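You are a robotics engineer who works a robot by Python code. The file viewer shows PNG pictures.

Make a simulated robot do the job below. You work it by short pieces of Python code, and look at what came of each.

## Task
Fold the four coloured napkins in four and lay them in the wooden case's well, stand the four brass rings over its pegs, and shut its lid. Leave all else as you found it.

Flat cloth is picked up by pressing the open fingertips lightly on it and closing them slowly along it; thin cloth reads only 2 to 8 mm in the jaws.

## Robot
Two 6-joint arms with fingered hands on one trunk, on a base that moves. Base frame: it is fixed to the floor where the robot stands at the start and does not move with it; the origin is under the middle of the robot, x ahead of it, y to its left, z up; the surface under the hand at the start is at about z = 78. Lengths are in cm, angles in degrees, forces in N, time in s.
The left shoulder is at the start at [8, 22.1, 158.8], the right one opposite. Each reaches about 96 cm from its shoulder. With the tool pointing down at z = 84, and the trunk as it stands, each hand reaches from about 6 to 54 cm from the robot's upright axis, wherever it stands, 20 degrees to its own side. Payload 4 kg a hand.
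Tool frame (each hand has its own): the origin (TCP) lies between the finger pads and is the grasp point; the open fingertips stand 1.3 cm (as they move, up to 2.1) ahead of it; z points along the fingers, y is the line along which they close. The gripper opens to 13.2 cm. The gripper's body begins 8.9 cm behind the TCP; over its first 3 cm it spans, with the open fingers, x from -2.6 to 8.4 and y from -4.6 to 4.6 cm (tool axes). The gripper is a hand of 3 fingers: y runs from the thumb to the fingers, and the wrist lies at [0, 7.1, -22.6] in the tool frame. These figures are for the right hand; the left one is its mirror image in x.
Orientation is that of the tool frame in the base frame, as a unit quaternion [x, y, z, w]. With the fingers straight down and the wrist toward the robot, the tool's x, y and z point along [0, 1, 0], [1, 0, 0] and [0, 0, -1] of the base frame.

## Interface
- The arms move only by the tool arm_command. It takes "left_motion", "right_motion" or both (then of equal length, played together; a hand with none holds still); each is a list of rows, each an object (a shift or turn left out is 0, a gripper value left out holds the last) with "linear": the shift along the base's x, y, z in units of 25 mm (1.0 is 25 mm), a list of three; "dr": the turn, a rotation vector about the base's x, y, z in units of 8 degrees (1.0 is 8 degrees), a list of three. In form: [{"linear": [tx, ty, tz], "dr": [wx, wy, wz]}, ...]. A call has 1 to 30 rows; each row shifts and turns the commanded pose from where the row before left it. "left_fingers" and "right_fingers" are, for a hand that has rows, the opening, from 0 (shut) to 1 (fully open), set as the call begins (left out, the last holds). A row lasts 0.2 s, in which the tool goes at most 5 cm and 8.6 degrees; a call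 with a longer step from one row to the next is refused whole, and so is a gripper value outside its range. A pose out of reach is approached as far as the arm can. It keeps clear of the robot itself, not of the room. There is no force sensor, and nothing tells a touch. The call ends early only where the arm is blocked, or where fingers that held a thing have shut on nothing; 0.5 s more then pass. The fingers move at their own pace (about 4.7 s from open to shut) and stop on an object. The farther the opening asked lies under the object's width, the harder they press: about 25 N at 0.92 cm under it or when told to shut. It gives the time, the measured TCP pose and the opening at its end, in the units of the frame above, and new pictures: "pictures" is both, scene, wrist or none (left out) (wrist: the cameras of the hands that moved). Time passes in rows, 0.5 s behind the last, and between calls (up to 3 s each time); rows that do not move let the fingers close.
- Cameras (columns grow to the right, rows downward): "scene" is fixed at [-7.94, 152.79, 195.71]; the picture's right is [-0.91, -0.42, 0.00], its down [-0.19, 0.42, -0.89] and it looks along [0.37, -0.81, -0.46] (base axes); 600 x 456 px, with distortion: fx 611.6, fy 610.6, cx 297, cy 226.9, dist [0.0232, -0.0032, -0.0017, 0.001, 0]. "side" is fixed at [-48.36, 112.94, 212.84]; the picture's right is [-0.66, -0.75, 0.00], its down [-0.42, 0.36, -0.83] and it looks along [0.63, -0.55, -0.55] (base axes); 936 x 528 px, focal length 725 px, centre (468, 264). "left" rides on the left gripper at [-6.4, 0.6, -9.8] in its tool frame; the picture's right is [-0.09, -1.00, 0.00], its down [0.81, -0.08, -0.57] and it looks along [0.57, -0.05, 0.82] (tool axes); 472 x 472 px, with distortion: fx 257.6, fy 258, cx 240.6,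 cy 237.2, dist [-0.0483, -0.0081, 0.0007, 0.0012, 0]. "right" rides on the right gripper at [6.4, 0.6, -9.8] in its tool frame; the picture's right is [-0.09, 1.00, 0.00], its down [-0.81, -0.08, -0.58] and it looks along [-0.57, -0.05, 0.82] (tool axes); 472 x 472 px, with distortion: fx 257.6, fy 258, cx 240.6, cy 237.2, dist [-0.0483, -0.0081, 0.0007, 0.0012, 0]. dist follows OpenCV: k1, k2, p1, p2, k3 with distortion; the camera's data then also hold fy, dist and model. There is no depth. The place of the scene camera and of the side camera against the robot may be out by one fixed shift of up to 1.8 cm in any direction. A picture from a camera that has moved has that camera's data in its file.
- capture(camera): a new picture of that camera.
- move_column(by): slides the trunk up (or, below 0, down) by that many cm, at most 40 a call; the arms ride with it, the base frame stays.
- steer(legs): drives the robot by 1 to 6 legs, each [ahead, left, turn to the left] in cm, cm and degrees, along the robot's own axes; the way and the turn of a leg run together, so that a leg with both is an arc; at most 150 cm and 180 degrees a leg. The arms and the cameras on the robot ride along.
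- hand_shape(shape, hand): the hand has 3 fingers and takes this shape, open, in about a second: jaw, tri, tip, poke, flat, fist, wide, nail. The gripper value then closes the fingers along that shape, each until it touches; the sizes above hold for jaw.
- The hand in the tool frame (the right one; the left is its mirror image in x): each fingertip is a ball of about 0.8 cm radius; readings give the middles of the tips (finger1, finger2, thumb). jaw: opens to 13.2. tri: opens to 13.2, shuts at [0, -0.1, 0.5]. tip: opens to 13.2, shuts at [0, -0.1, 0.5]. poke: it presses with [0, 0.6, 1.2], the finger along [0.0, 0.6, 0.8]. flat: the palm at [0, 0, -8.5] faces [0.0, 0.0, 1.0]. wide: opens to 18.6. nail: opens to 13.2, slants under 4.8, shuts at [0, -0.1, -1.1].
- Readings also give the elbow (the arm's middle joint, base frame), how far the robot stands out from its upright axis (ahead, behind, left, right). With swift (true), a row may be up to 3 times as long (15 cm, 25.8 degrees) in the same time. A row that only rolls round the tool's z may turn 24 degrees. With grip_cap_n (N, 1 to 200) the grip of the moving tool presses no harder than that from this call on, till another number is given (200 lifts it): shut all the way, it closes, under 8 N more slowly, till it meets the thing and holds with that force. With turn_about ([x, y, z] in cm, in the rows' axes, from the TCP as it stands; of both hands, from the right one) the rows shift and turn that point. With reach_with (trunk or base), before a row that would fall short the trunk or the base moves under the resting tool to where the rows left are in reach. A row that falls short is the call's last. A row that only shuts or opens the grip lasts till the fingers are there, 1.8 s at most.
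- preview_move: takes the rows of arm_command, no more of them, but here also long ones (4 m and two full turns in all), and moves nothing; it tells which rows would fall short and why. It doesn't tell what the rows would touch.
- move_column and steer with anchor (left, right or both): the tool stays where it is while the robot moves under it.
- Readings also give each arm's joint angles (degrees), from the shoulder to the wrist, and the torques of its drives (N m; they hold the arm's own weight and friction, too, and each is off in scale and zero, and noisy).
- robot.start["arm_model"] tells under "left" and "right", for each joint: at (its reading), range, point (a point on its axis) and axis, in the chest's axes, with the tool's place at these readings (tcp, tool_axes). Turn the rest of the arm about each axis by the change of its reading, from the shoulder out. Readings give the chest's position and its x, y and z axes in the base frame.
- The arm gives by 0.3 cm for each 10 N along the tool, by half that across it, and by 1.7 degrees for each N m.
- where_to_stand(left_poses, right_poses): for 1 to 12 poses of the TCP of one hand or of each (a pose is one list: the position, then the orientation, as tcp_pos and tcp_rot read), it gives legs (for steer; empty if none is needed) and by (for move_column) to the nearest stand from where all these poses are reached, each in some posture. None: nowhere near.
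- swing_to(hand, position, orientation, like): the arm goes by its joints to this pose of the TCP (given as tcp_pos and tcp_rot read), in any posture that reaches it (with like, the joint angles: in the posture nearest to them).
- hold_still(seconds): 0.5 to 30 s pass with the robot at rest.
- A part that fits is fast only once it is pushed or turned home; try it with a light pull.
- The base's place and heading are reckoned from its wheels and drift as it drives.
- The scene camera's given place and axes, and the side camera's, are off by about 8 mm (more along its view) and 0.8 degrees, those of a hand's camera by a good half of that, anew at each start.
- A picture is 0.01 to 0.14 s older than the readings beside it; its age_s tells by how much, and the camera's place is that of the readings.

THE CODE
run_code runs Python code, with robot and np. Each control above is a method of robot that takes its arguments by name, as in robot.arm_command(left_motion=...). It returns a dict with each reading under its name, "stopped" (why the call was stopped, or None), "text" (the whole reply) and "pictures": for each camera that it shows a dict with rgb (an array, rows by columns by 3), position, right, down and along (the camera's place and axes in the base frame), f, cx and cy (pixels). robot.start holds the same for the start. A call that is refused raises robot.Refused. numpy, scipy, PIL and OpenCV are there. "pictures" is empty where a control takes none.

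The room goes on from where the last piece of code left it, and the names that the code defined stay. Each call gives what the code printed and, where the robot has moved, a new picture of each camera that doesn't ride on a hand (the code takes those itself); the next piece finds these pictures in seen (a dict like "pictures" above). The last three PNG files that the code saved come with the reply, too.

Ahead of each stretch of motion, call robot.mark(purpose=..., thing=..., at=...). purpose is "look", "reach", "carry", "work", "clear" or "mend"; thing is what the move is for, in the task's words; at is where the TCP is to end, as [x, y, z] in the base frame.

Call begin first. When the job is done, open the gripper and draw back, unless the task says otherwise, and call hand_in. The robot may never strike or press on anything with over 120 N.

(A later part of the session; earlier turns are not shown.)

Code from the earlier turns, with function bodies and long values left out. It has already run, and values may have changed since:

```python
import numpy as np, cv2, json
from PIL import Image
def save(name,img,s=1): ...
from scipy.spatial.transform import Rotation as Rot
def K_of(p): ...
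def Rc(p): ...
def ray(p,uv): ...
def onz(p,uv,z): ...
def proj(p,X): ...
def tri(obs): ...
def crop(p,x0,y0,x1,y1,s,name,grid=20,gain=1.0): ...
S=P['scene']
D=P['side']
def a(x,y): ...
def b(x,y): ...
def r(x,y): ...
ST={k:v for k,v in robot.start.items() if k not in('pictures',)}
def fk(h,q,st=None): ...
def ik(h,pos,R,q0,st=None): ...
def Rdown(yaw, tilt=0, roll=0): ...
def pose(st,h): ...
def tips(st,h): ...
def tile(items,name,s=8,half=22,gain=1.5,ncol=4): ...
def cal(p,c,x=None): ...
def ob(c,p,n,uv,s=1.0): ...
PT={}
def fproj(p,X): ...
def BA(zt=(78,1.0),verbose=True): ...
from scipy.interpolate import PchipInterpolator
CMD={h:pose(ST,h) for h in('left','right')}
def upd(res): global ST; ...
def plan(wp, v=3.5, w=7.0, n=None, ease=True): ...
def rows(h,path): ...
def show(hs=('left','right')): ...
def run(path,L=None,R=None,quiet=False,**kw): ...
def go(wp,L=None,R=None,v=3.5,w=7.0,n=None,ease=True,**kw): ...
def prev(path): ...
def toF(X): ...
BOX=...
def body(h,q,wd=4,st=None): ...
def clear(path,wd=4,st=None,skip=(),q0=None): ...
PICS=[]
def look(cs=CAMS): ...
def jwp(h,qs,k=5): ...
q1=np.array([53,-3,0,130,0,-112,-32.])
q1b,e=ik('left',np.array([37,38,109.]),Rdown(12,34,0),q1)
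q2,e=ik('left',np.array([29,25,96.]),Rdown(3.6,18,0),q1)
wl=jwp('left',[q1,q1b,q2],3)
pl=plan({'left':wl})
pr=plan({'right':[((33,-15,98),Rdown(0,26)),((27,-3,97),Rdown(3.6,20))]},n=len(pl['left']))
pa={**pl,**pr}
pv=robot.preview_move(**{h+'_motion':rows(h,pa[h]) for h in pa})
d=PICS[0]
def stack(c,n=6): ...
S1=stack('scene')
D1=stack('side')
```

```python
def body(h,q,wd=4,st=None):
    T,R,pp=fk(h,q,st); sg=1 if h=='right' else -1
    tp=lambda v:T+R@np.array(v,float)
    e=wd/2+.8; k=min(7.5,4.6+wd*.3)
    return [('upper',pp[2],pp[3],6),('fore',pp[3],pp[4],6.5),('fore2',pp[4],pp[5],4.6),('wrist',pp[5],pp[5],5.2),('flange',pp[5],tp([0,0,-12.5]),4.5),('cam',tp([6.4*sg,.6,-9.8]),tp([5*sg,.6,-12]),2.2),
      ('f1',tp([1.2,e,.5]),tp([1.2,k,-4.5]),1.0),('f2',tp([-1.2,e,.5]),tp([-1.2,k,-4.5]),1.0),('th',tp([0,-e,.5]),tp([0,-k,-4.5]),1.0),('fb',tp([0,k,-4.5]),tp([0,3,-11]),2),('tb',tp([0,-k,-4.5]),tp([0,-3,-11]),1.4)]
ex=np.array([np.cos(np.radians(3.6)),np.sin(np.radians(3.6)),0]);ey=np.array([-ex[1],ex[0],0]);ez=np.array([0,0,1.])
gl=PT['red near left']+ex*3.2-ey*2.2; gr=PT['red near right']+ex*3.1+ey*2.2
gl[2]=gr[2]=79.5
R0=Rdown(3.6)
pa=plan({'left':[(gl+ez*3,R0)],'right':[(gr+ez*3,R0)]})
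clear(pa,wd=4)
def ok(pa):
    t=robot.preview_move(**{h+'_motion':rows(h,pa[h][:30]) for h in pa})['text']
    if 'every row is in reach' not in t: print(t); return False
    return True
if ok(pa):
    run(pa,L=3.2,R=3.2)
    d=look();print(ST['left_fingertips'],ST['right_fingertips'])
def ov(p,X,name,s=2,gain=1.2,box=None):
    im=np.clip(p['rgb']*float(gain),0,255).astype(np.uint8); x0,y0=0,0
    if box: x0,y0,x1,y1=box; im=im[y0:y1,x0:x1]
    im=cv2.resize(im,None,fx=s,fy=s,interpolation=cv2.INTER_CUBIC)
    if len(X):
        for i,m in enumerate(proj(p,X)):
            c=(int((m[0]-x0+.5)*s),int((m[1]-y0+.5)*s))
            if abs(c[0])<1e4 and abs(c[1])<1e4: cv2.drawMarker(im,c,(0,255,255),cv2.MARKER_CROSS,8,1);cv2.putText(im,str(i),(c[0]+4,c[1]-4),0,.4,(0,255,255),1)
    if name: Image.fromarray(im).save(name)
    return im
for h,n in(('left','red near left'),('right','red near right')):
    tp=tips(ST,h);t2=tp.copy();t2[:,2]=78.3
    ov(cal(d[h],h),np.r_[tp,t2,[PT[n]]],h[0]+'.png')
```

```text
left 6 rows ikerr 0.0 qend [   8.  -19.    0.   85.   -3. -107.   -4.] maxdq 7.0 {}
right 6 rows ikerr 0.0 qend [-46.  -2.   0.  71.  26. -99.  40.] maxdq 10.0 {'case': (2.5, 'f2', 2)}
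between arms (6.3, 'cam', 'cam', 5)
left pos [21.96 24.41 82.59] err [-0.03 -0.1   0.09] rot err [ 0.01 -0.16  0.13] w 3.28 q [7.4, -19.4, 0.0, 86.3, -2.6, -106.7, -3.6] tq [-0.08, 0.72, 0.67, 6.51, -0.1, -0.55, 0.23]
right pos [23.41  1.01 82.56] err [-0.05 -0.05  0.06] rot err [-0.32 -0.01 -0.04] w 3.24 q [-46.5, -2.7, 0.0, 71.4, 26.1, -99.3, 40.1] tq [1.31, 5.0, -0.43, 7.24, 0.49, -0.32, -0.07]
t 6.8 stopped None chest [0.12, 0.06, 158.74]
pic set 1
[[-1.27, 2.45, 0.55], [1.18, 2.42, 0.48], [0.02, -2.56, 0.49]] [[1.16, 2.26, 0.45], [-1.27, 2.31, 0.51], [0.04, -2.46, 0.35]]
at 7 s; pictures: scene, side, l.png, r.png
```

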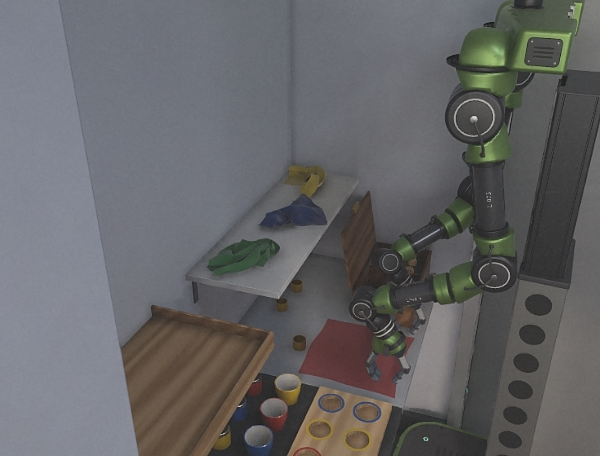

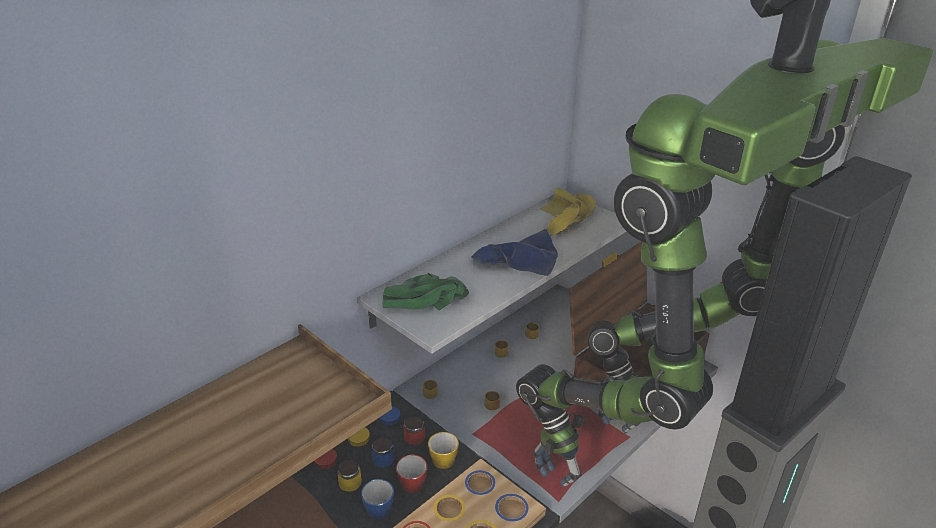

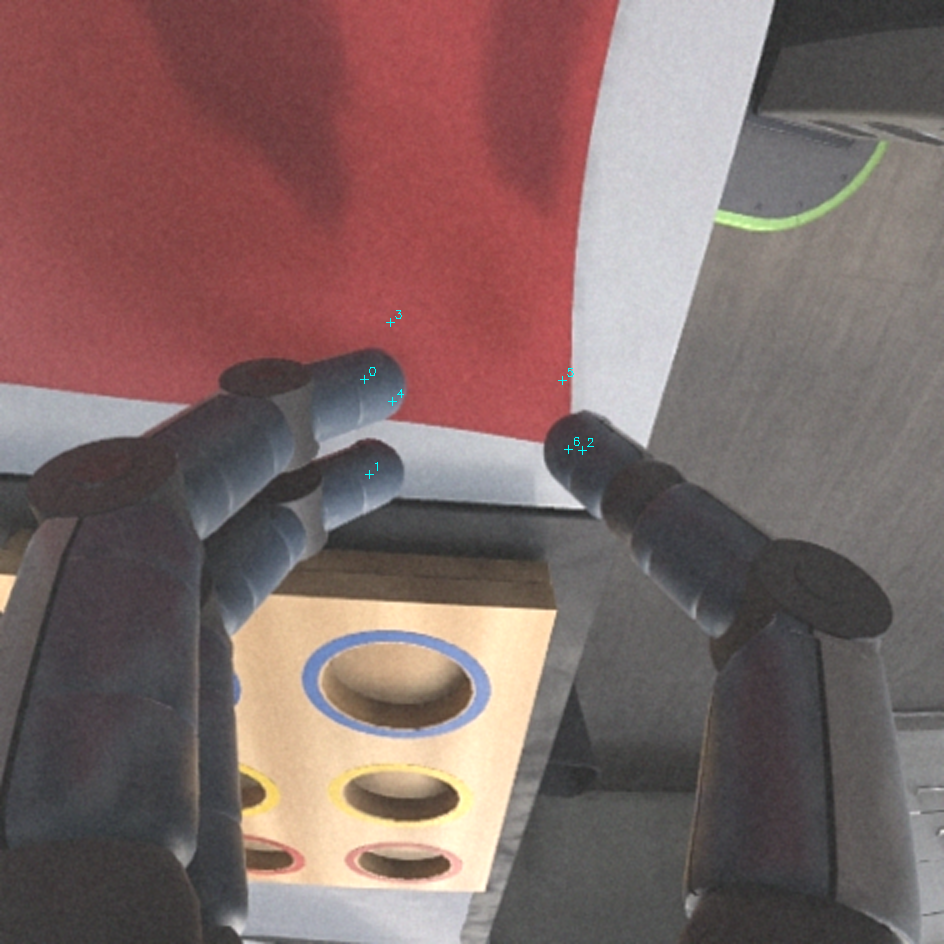

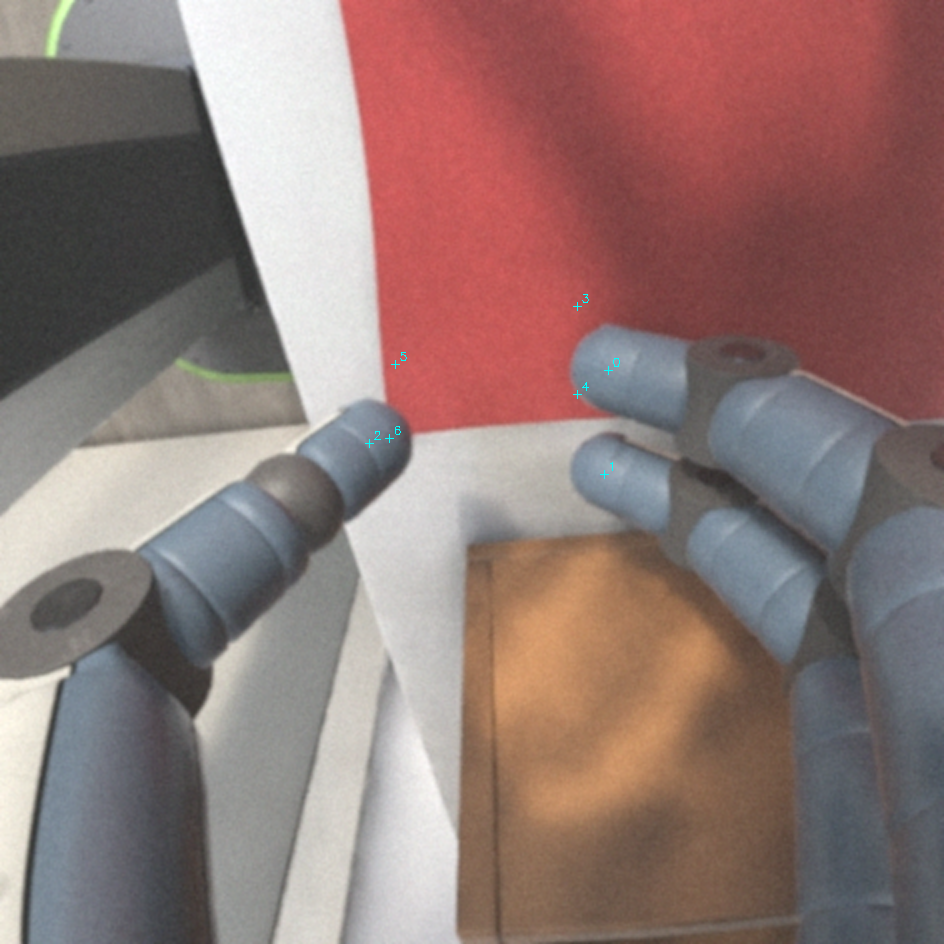

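```python
gl=gl+ex*.3;gr=gr+ex*.3
go({'left':[(gl,R0)],'right':[(gr,R0)]},v=1.2)
d=look(['left','right']);print(ST['left_fingertips'],ST['right_fingertips'])
def both(d,name='a.png',s=2,box=(100,60,380,340),gain=1.2):
    Image.fromarray(np.hstack([ov(d[h],[],None,s,gain,box) for h in('left','right')])).save(name)
both(d,s=2.5)
```

```text
left pos [22.14 24.44 79.64] err [-0.15 -0.08  0.14] rot err [ 0.   -0.    0.13] w 3.28 q [7.4, -16.7, 0.0, 78.5, -2.5, -101.7, -3.3] tq [0.18, 0.86, 0.34, 6.55, -0.07, -0.5, 0.24]
right pos [23.69  1.04 79.53] err [-0.07 -0.04  0.03] rot err [-0.16 -0.01 -0.04] w 3.2 q [-46.2, 0.5, 0.0, 62.1, 25.7, -93.8, 37.1] tq [1.09, 5.16, -0.51, 6.66, 0.45, -0.38, -0.03]
t 8.8 stopped None chest [0.15, 0.08, 158.74]
pic set 2
[[-1.27, 2.45, 0.55], [1.18, 2.42, 0.48], [0.02, -2.56, 0.49]] [[1.16, 2.26, 0.45], [-1.27, 2.31, 0.51], [0.04, -2.46, 0.35]]
at 9 s; pictures: scene, side, a.png
```

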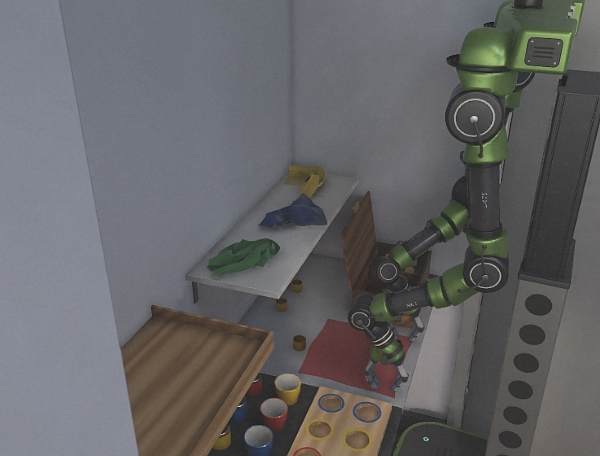

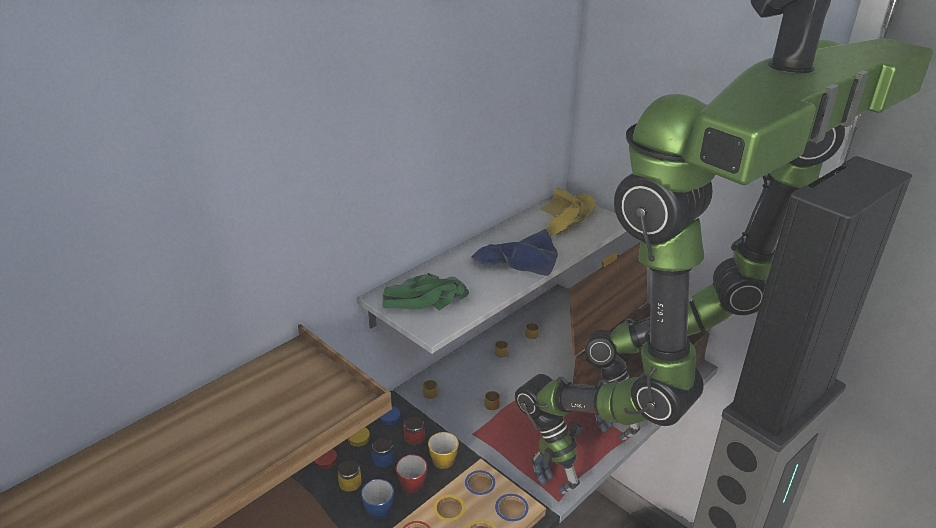

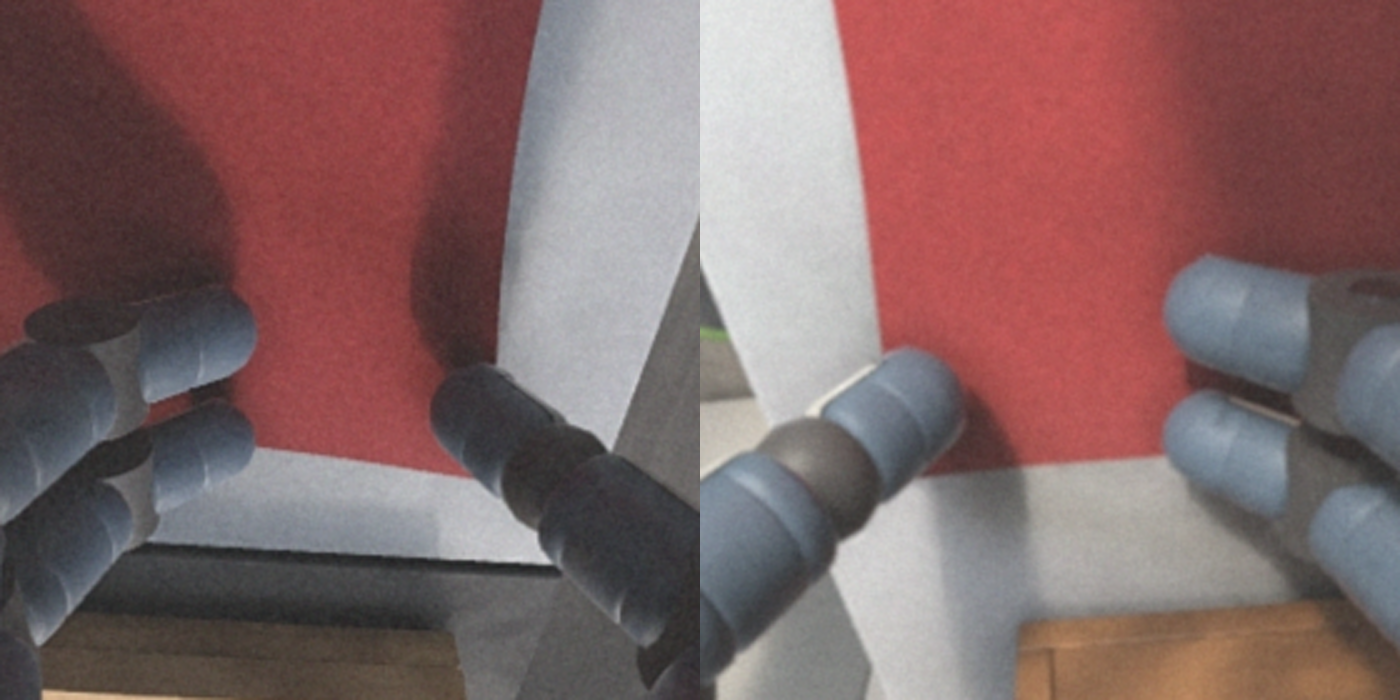

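```python
gl[2]=79.15;gr[2]=79.2
go({'left':[(gl,R0)],'right':[(gr,R0)]},n=2)
print(ST['left_fingertips'],ST['right_fingertips'])
```

```text
left pos [22.16 24.4  79.44] err [-0.13 -0.12  0.29] rot err [ 0.01 -0.16  0.13] w 3.28 q [7.4, -16.4, 0.0, 77.9, -2.4, -101.2, -3.3] tq [0.9, -0.2, 0.36, 5.5, -0.23, -0.22, 0.17]
right pos [23.63  1.03 79.46] err [-0.13 -0.05  0.26] rot err [-0.16 -0.01 -0.04] w 3.31 q [-46.2, 0.6, 0.0, 61.7, 25.7, -93.7, 37.0] tq [0.83, 4.69, -0.39, 4.96, 0.27, 0.04, -0.05]
t 9.7 stopped None chest [0.08, 0.03, 158.76]
[[-1.23, 2.33, 0.49], [1.19, 2.33, 0.54], [0.02, -2.56, 0.49]] [[1.19, 2.37, 0.54], [-1.21, 2.41, 0.51], [0.04, -2.46, 0.35]]
at 10 s; pictures: scene, side
```

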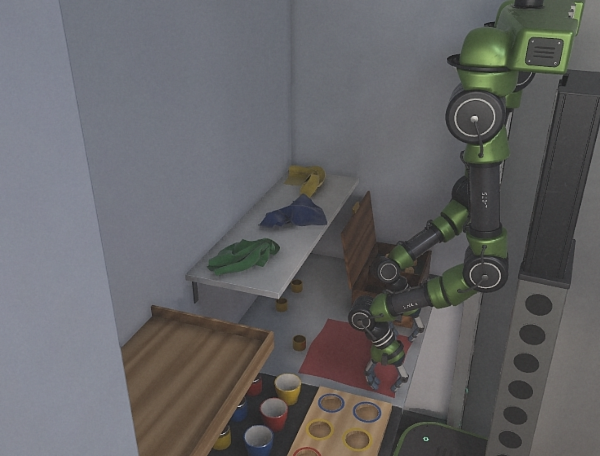

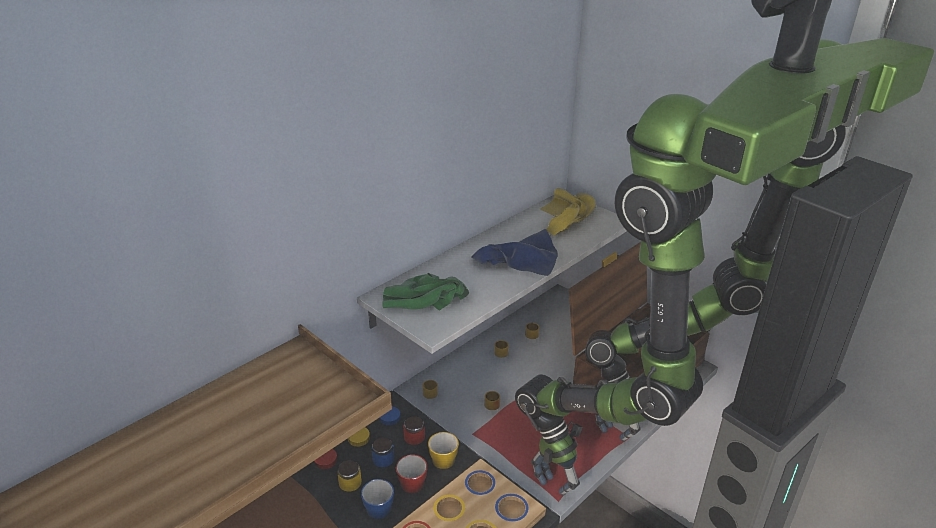

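```python
def hold(hs,n=1,**kw): return run({h:[CMD[h]]*n for h in hs},**kw)
hold(['left','right'],5,L=0,R=0)
d=look(['left','right']);print(ST['left_fingertips'],ST['right_fingertips'])
both(d,s=2.5)
```

```text
left pos [22.12 24.36 79.5 ] err [-0.17 -0.16  0.35] rot err [-0.08 -0.08  0.13] w 0.0 q [7.5, -16.5, 0.0, 78.0, -2.3, -101.4, -3.4] tq [0.7, 0.37, 0.57, 5.2, -0.63, 0.1, 0.36]
right pos [23.64  1.17 79.45] err [-0.12  0.09  0.25] rot err [-0.08 -0.08 -0.04] w 0.0 q [-46.3, 0.7, 0.0, 61.6, 25.8, -93.5, 37.1] tq [1.48, 3.68, -0.6, 4.21, -0.4, -0.32, 0.27]
t 12.9 stopped None chest [0.06, 0.05, 158.74]
pic set 3
[[-1.25, 0.49, 0.56], [1.2, 0.33, 0.47], [0.0, -0.71, 0.43]] [[1.19, 0.39, 0.48], [-1.24, 0.38, 0.45], [0.0, -0.85, 0.34]]
at 13 s; pictures: scene, side, a.png
```

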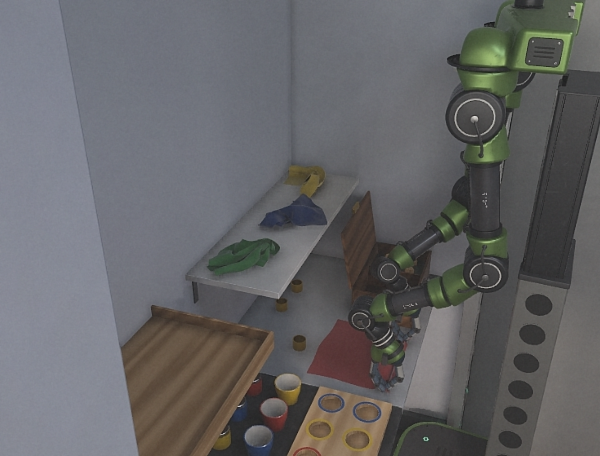

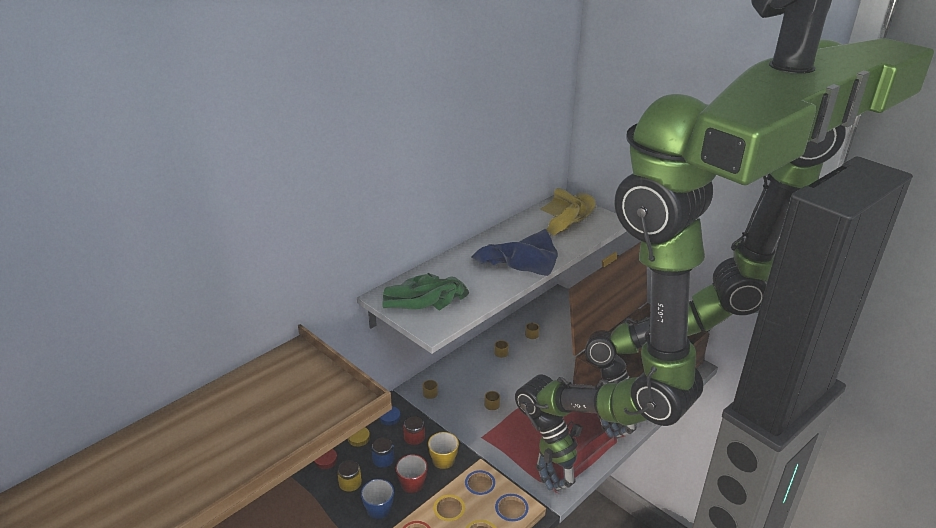

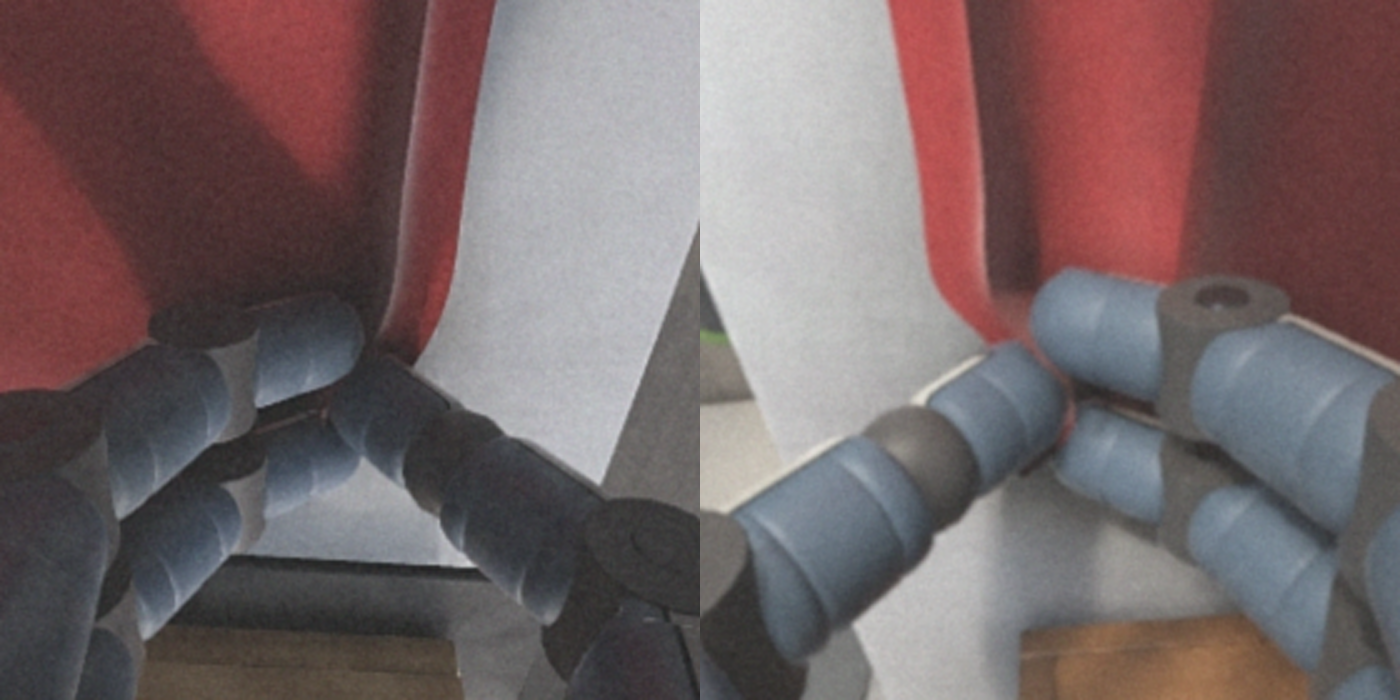

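```python
robot.mark(purpose='work',thing='red napkin, first fold',at=[42,2,81])
def arc(g): return [(g+ex*1.2+ez*3.5,Rdown(3.6,2)),(g+ex*5+ez*7,Rdown(3.6,5)),(g+ex*9+ez*8,Rdown(3.6,8))]
pa=plan({'left':arc(gl),'right':arc(gr)},v=1.8)
clear(pa,wd=0)
if ok(pa):
    run(pa)
    d=look();print(ST['left_fingertips'],ST['right_fingertips'])
    both(d,s=1.5,box=(0,0,472,472))
def fix(d,name='b.png',gain=1.4,X=[]):
    A=ov(cal(d['scene'],'scene'),X,None,4.5,gain,(285,270,435,410));B=ov(cal(d['side'],'side'),X,None,3.7,gain,(460,340,660,510))
    Hh=min(A.shape[0],B.shape[0]);Image.fromarray(np.hstack([A[:Hh],B[:Hh]])).save(name)
fix(d)
```

```text
left 9 rows ikerr 0.0 qend [   7.  -14.    0.   91.   -2. -110.   -3.] maxdq 4.0 {}
right 9 rows ikerr 0.0 qend [ -40.    2.    0.   76.   19. -104.   37.] maxdq 4.0 {'case': (3.2, 'flange', 0), 'lid': (3.2, 'wrist', 8)}
between arms (6.3, 'cam', 'cam', 8)
left pos [31.17 24.97 87.31] err [-0.1  -0.12  0.16] rot err [0.14 0.13 0.15] w 0.0 q [6.4, -14.3, 0.0, 92.3, -1.7, -110.1, -2.8] tq [0.54, 3.38, 0.77, 7.29, -0.67, -0.21, 0.51]
right pos [32.68  1.63 87.25] err [-0.06 -0.01  0.05] rot err [ 0.15  0.3  -0.1 ] w 0.0 q [-39.9, 1.1, 0.0, 77.1, 19.1, -104.2, 36.8] tq [1.87, 5.84, -0.5, 6.8, -0.19, -0.57, 0.19]
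t 15.3 stopped None chest [0.18, 0.08, 158.74]
pic set 4
[[-1.25, 0.49, 0.56], [1.2, 0.33, 0.47], [-0.02, -0.61, 0.4]] [[1.19, 0.39, 0.48], [-1.13, 0.3, 0.41], [-0.01, -0.81, 0.26]]
at 15 s; pictures: scene, side, a.png, b.png
```

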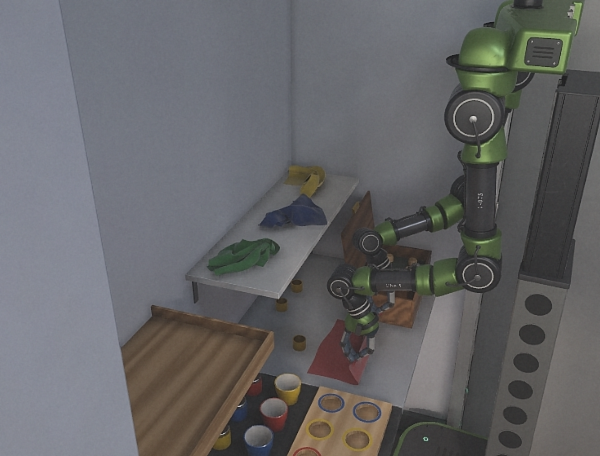

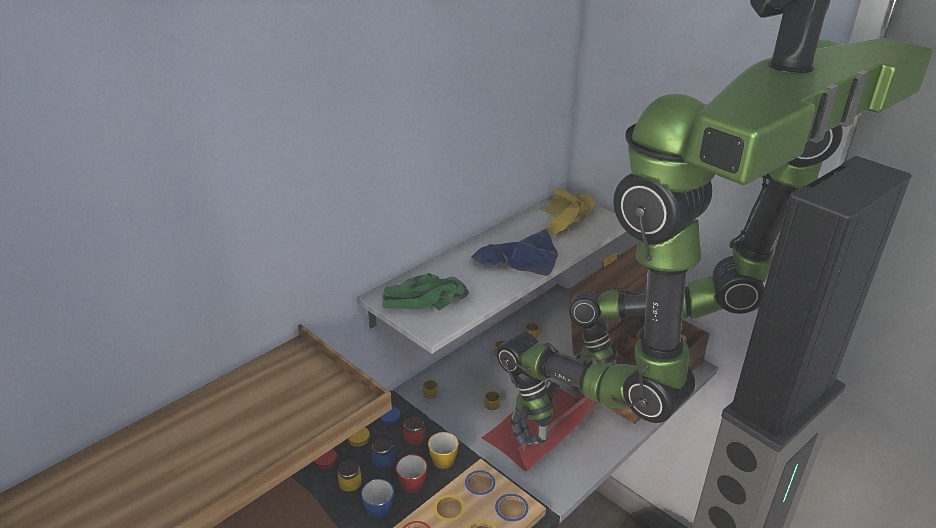

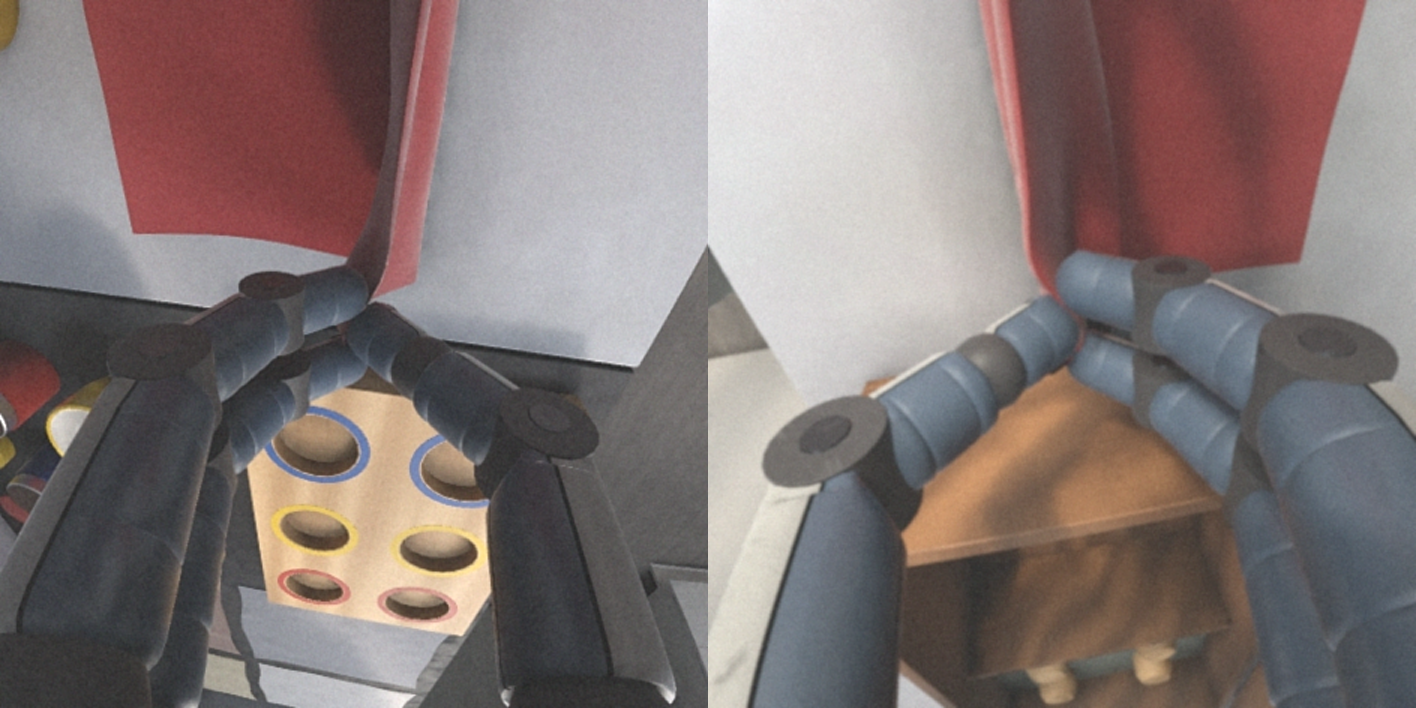

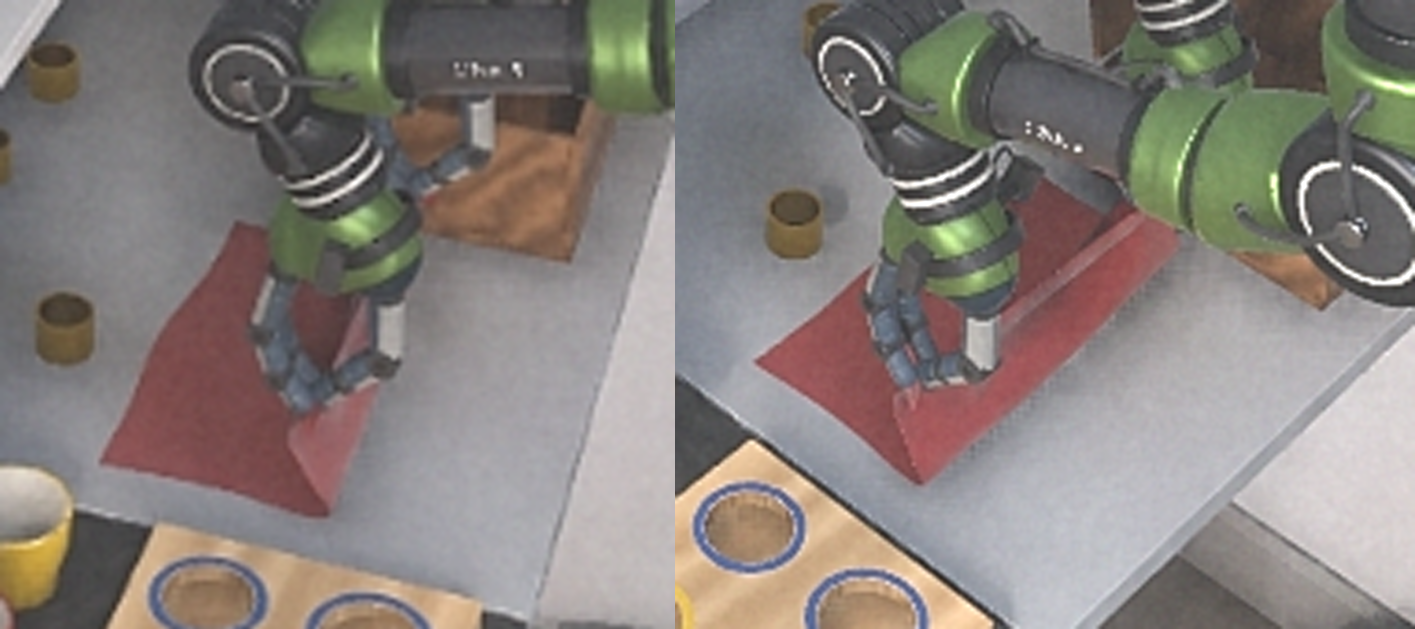

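```python
d=PICS[-1]
fl=onz(cal(d['left'],'left'),(133/1.5-.5,233/1.5-.5),78.2);fr=onz(cal(d['right'],'right'),((1300-708)/1.5-.5,261/1.5-.5),78.2)
print(fl,fr)
print(onz(cal(d['left'],'left'),(416/1.5-.5,282/1.5-.5),78.6))
tl_=fl-ex*3.6-ey*2.3;tr_=fr-ex*3.6+ey*2.3;tl_[2]=tr_[2]=80.6
print(tl_,tr_)
for tilt in(0,8,15):
    pa=plan({'left':[(tl_-ex*4+ez*4.2,Rdown(3.6,8+tilt/3)),(tl_,Rdown(3.6,tilt))],'right':[(tr_-ex*4+ez*4.2,Rdown(3.6,8+tilt/3)),(tr_,Rdown(3.6,tilt))]},v=1.8)
    clear(pa,wd=0)
# lid corners
for n,u,v in[('lid top left',(340.5,233),(568.8,288.5))]: print(n,tri([(cal(S1,'scene'),u),(cal(D1,'side'),v)]))
crop(S1,320,180,400,300,8,'a.png',gain=1.5,grid=10);crop(D1,550,220,660,370,6,'b.png',gain=1.5,grid=10)
```

```text
[44.59 27.1  78.2 ] [45.91 -0.77 78.2 ]
[29.14 26.5  78.6 ]
[41.14 24.58 80.6 ] [42.17  1.3  80.6 ]
left 9 rows ikerr 0.0 qend [   4.   13.    0.   47.   -0. -101.   -1.] maxdq 9.0 {'shelf': (-0.1, 'wrist', 5)}
right 9 rows ikerr 0.98 qend [-30.  35.   0.  12.  17. -83.  19.] maxdq 24.0 {'lid': (-2.5, 'fore2', 8), 'case': (2.9, 'flange', 8), 'shelf': (0.3, 'wrist', 6)}
between arms (6.1, 'cam', 'cam', 6)
left 9 rows ikerr 0.0 qend [  4.   6.   0.  59.  -0. -97.  -1.] maxdq 6.0 {'shelf': (0.9, 'wrist', 6)}
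right 9 rows ikerr 0.0 qend [-32.  23.   0.  33.  15. -86.  23.] maxdq 9.0 {'lid': (-1.7, 'fore2', 8), 'case': (2.7, 'flange', 8), 'shelf': (1.3, 'wrist', 6)}
between arms (6.1, 'cam', 'cam', 6)
left 9 rows ikerr 0.0 qend [  4.   1.   0.  65.  -0. -91.  -1.] maxdq 5.0 {'shelf': (2.5, 'wrist', 6)}
right 9 rows ikerr 0.0 qend [-34.  16.   0.  46.  12. -84.  26.] maxdq 6.0 {'lid': (-0.5, 'fore2', 8), 'case': (2.5, 'flange', 8), 'shelf': (3.0, 'wrist', 6)}
between arms (6.1, 'cam', 'cam', 6)
lid top left (array([ 46.84,  -4.05, 107.95]), [0.01, 0.01])
at 15 s; pictures: a.png, b.png
```

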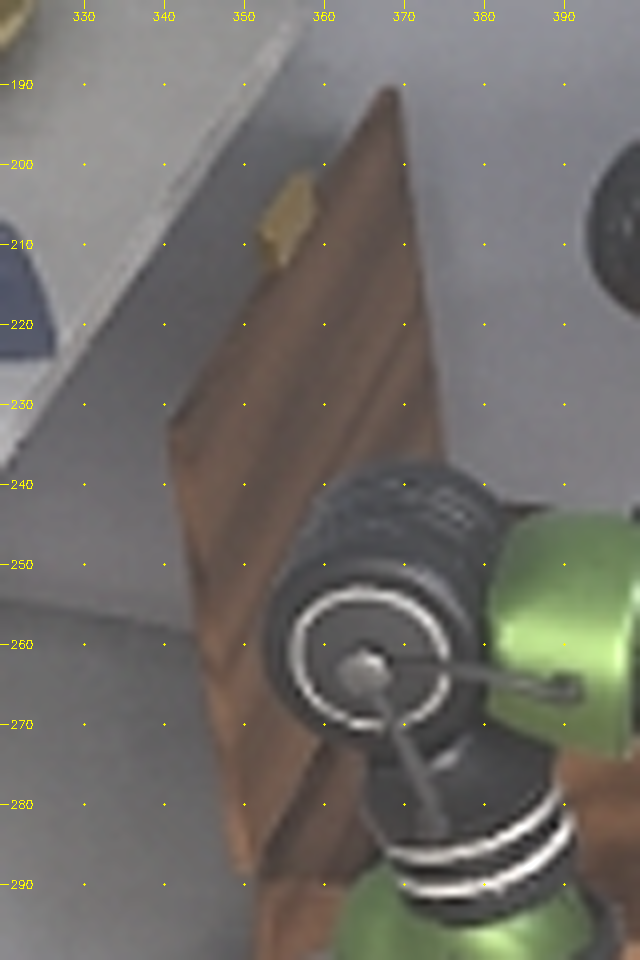

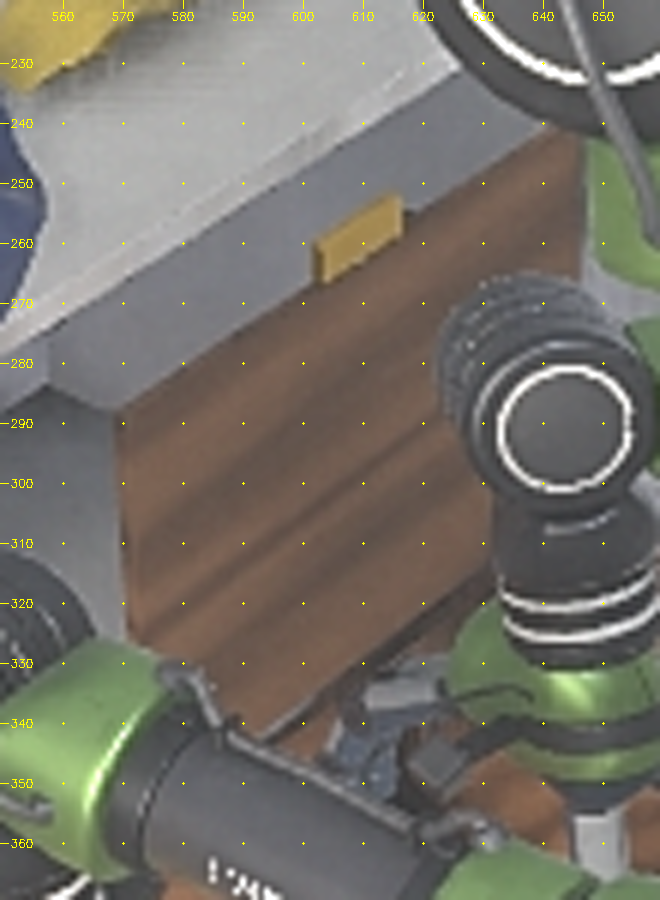

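```python
del BOX['lid'];BOX['lid_lo']=([42,-41.5,88],[45.3,-7.2,98]);BOX['lid_hi']=([44,-41.5,98],[47.6,-7.2,108.5])
pa=plan({'left':[(tl_-ex*4+ez*4.2,Rdown(3.6,13)),(tl_,Rdown(3.6,15))],'right':[(tr_-ex*4+ez*4.2,Rdown(3.6,13,-4)),(tr_,Rdown(3.6,15,-6))]},v=1.8)
clear(pa,wd=0)
if ok(pa):
    run(pa)
    d0=look(['left','right'])
    robot.mark(purpose='clear',thing='red napkin',at=[42,1.3,84])
    hold(['left','right'],3,L=3,R=3)
    d=look()
    both(d0,'c.png',s=2.5);both(d,s=2.5);fix(d)
```

```text
left 9 rows ikerr 0.0 qend [  4.   1.   0.  65.  -0. -91.  -1.] maxdq 5.0 {'shelf': (2.5, 'wrist', 6)}
right 9 rows ikerr 0.0 qend [-36.  19.   0.  40.   9. -84.  33.] maxdq 7.0 {'lid_hi': (2.5, 'fore2', 8), 'case': (3.3, 'f2', 5), 'lid_lo': (2.9, 'flange', 7), 'shelf': (3.0, 'wrist', 6)}
between arms (5.1, 'cam', 'cam', 8)
left pos [41.02 24.47 80.77] err [-0.12 -0.11  0.17] rot err [0.07 0.29 0.17] w 0.0 q [4.0, 0.2, 0.0, 66.9, -0.2, -92.3, -0.1] tq [1.67, 7.96, 0.36, 6.23, -0.65, -0.07, 0.36]
right pos [42.13  1.25 80.68] err [-0.04 -0.05  0.08] rot err [ 0.12  0.21 -0.02] w 0.0 q [-36.3, 18.1, 0.0, 42.6, 9.5, -84.7, 32.7] tq [1.67, 8.88, -0.63, 5.89, -0.14, -0.35, 0.19]
t 17.5 stopped None chest [0.31, 0.11, 158.74]
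pic set 5
left pos [41.02 24.51 80.75] err [-0.12 -0.07  0.15] rot err [0.07 0.29 0.17] w 3.17 q [4.0, 0.3, 0.0, 66.8, -0.3, -92.3, -0.2] tq [0.51, 7.36, 0.21, 7.18, -0.15, -0.22, 0.2]
right pos [42.11  1.22 80.66] err [-0.06 -0.08  0.06] rot err [ 0.12  0.21 -0.02] w 2.99 q [-36.3, 18.1, 0.0, 42.6, 9.5, -84.7, 32.7] tq [1.09, 9.42, -0.56, 6.5, 0.19, -0.24, 0.03]
t 18.9 stopped None chest [0.3, 0.11, 158.74]
pic set 6
at 19 s; pictures: scene, side, c.png, a.png, b.png
```

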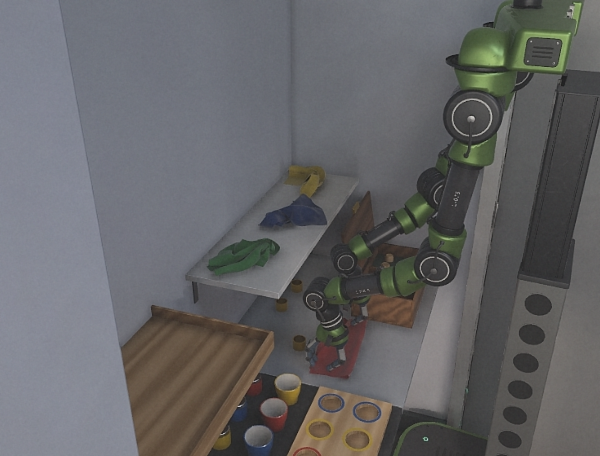

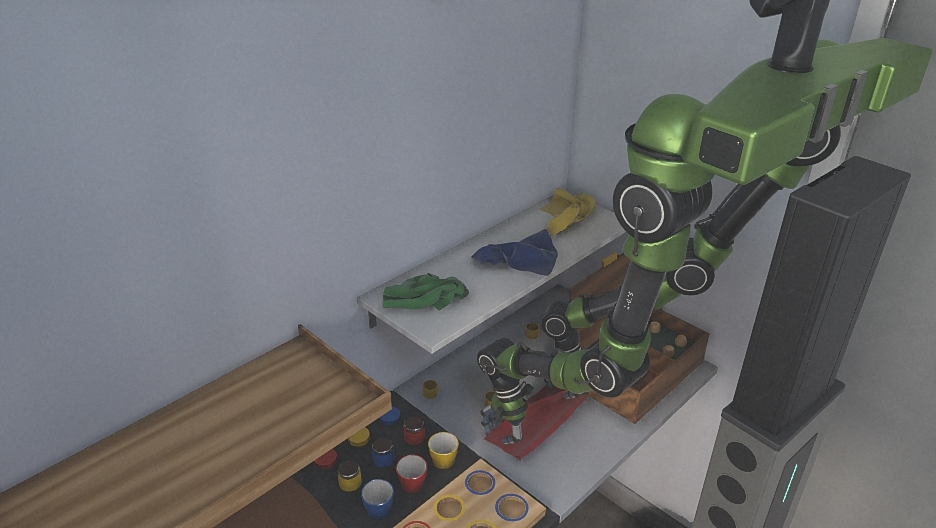

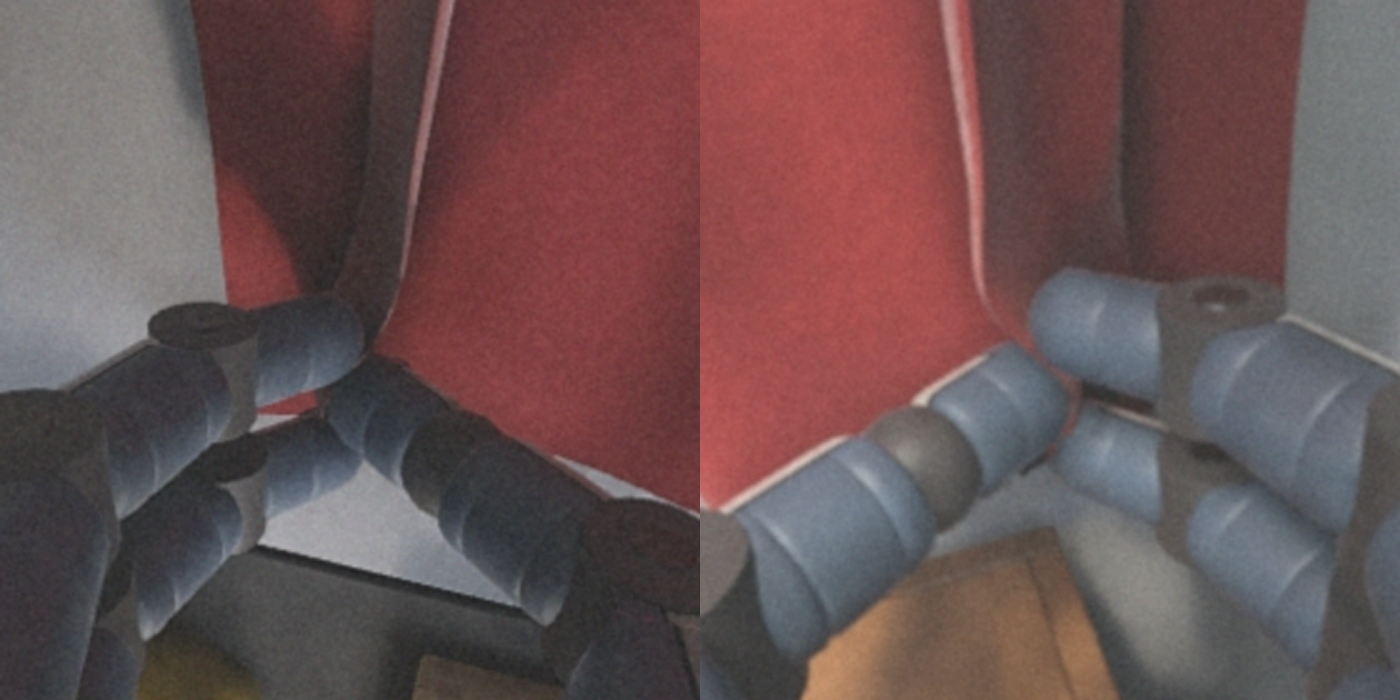

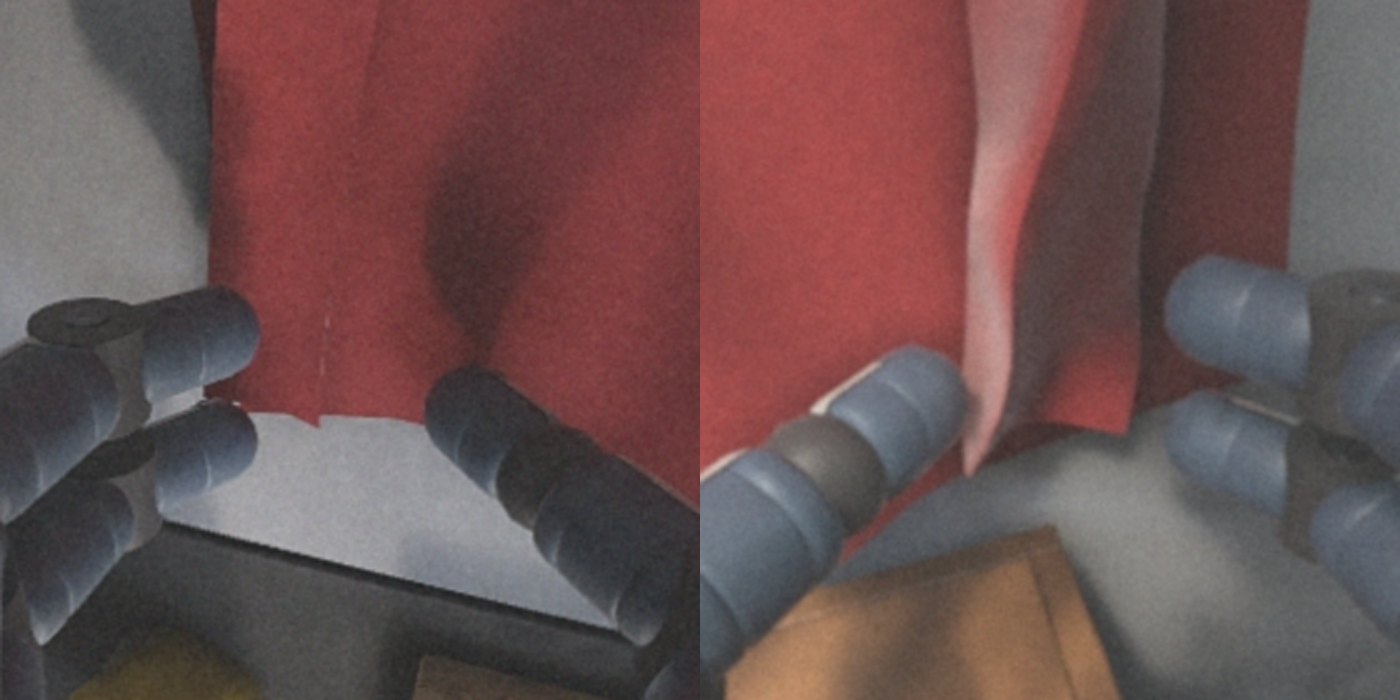

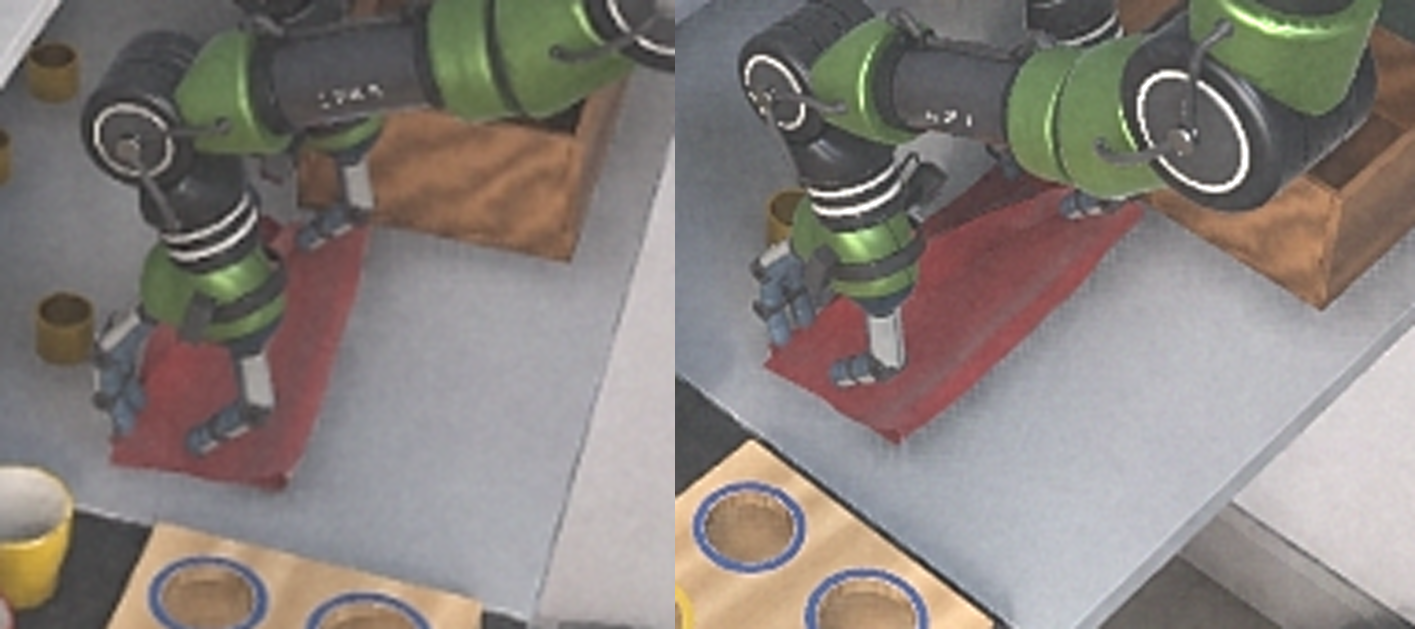

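```python
pl_=stack('left');pr_=stack('right')
crop(pl_,130,0,400,290,4,'a.png',gain=1.9,grid=0);crop(pr_,130,0,400,290,4,'c.png',gain=1.4,grid=0)
crop(stack('side'),470,370,610,475,9,'b.png',gain=1.8,grid=0)
```

```text
at 19 s; pictures: a.png, c.png, b.png
```

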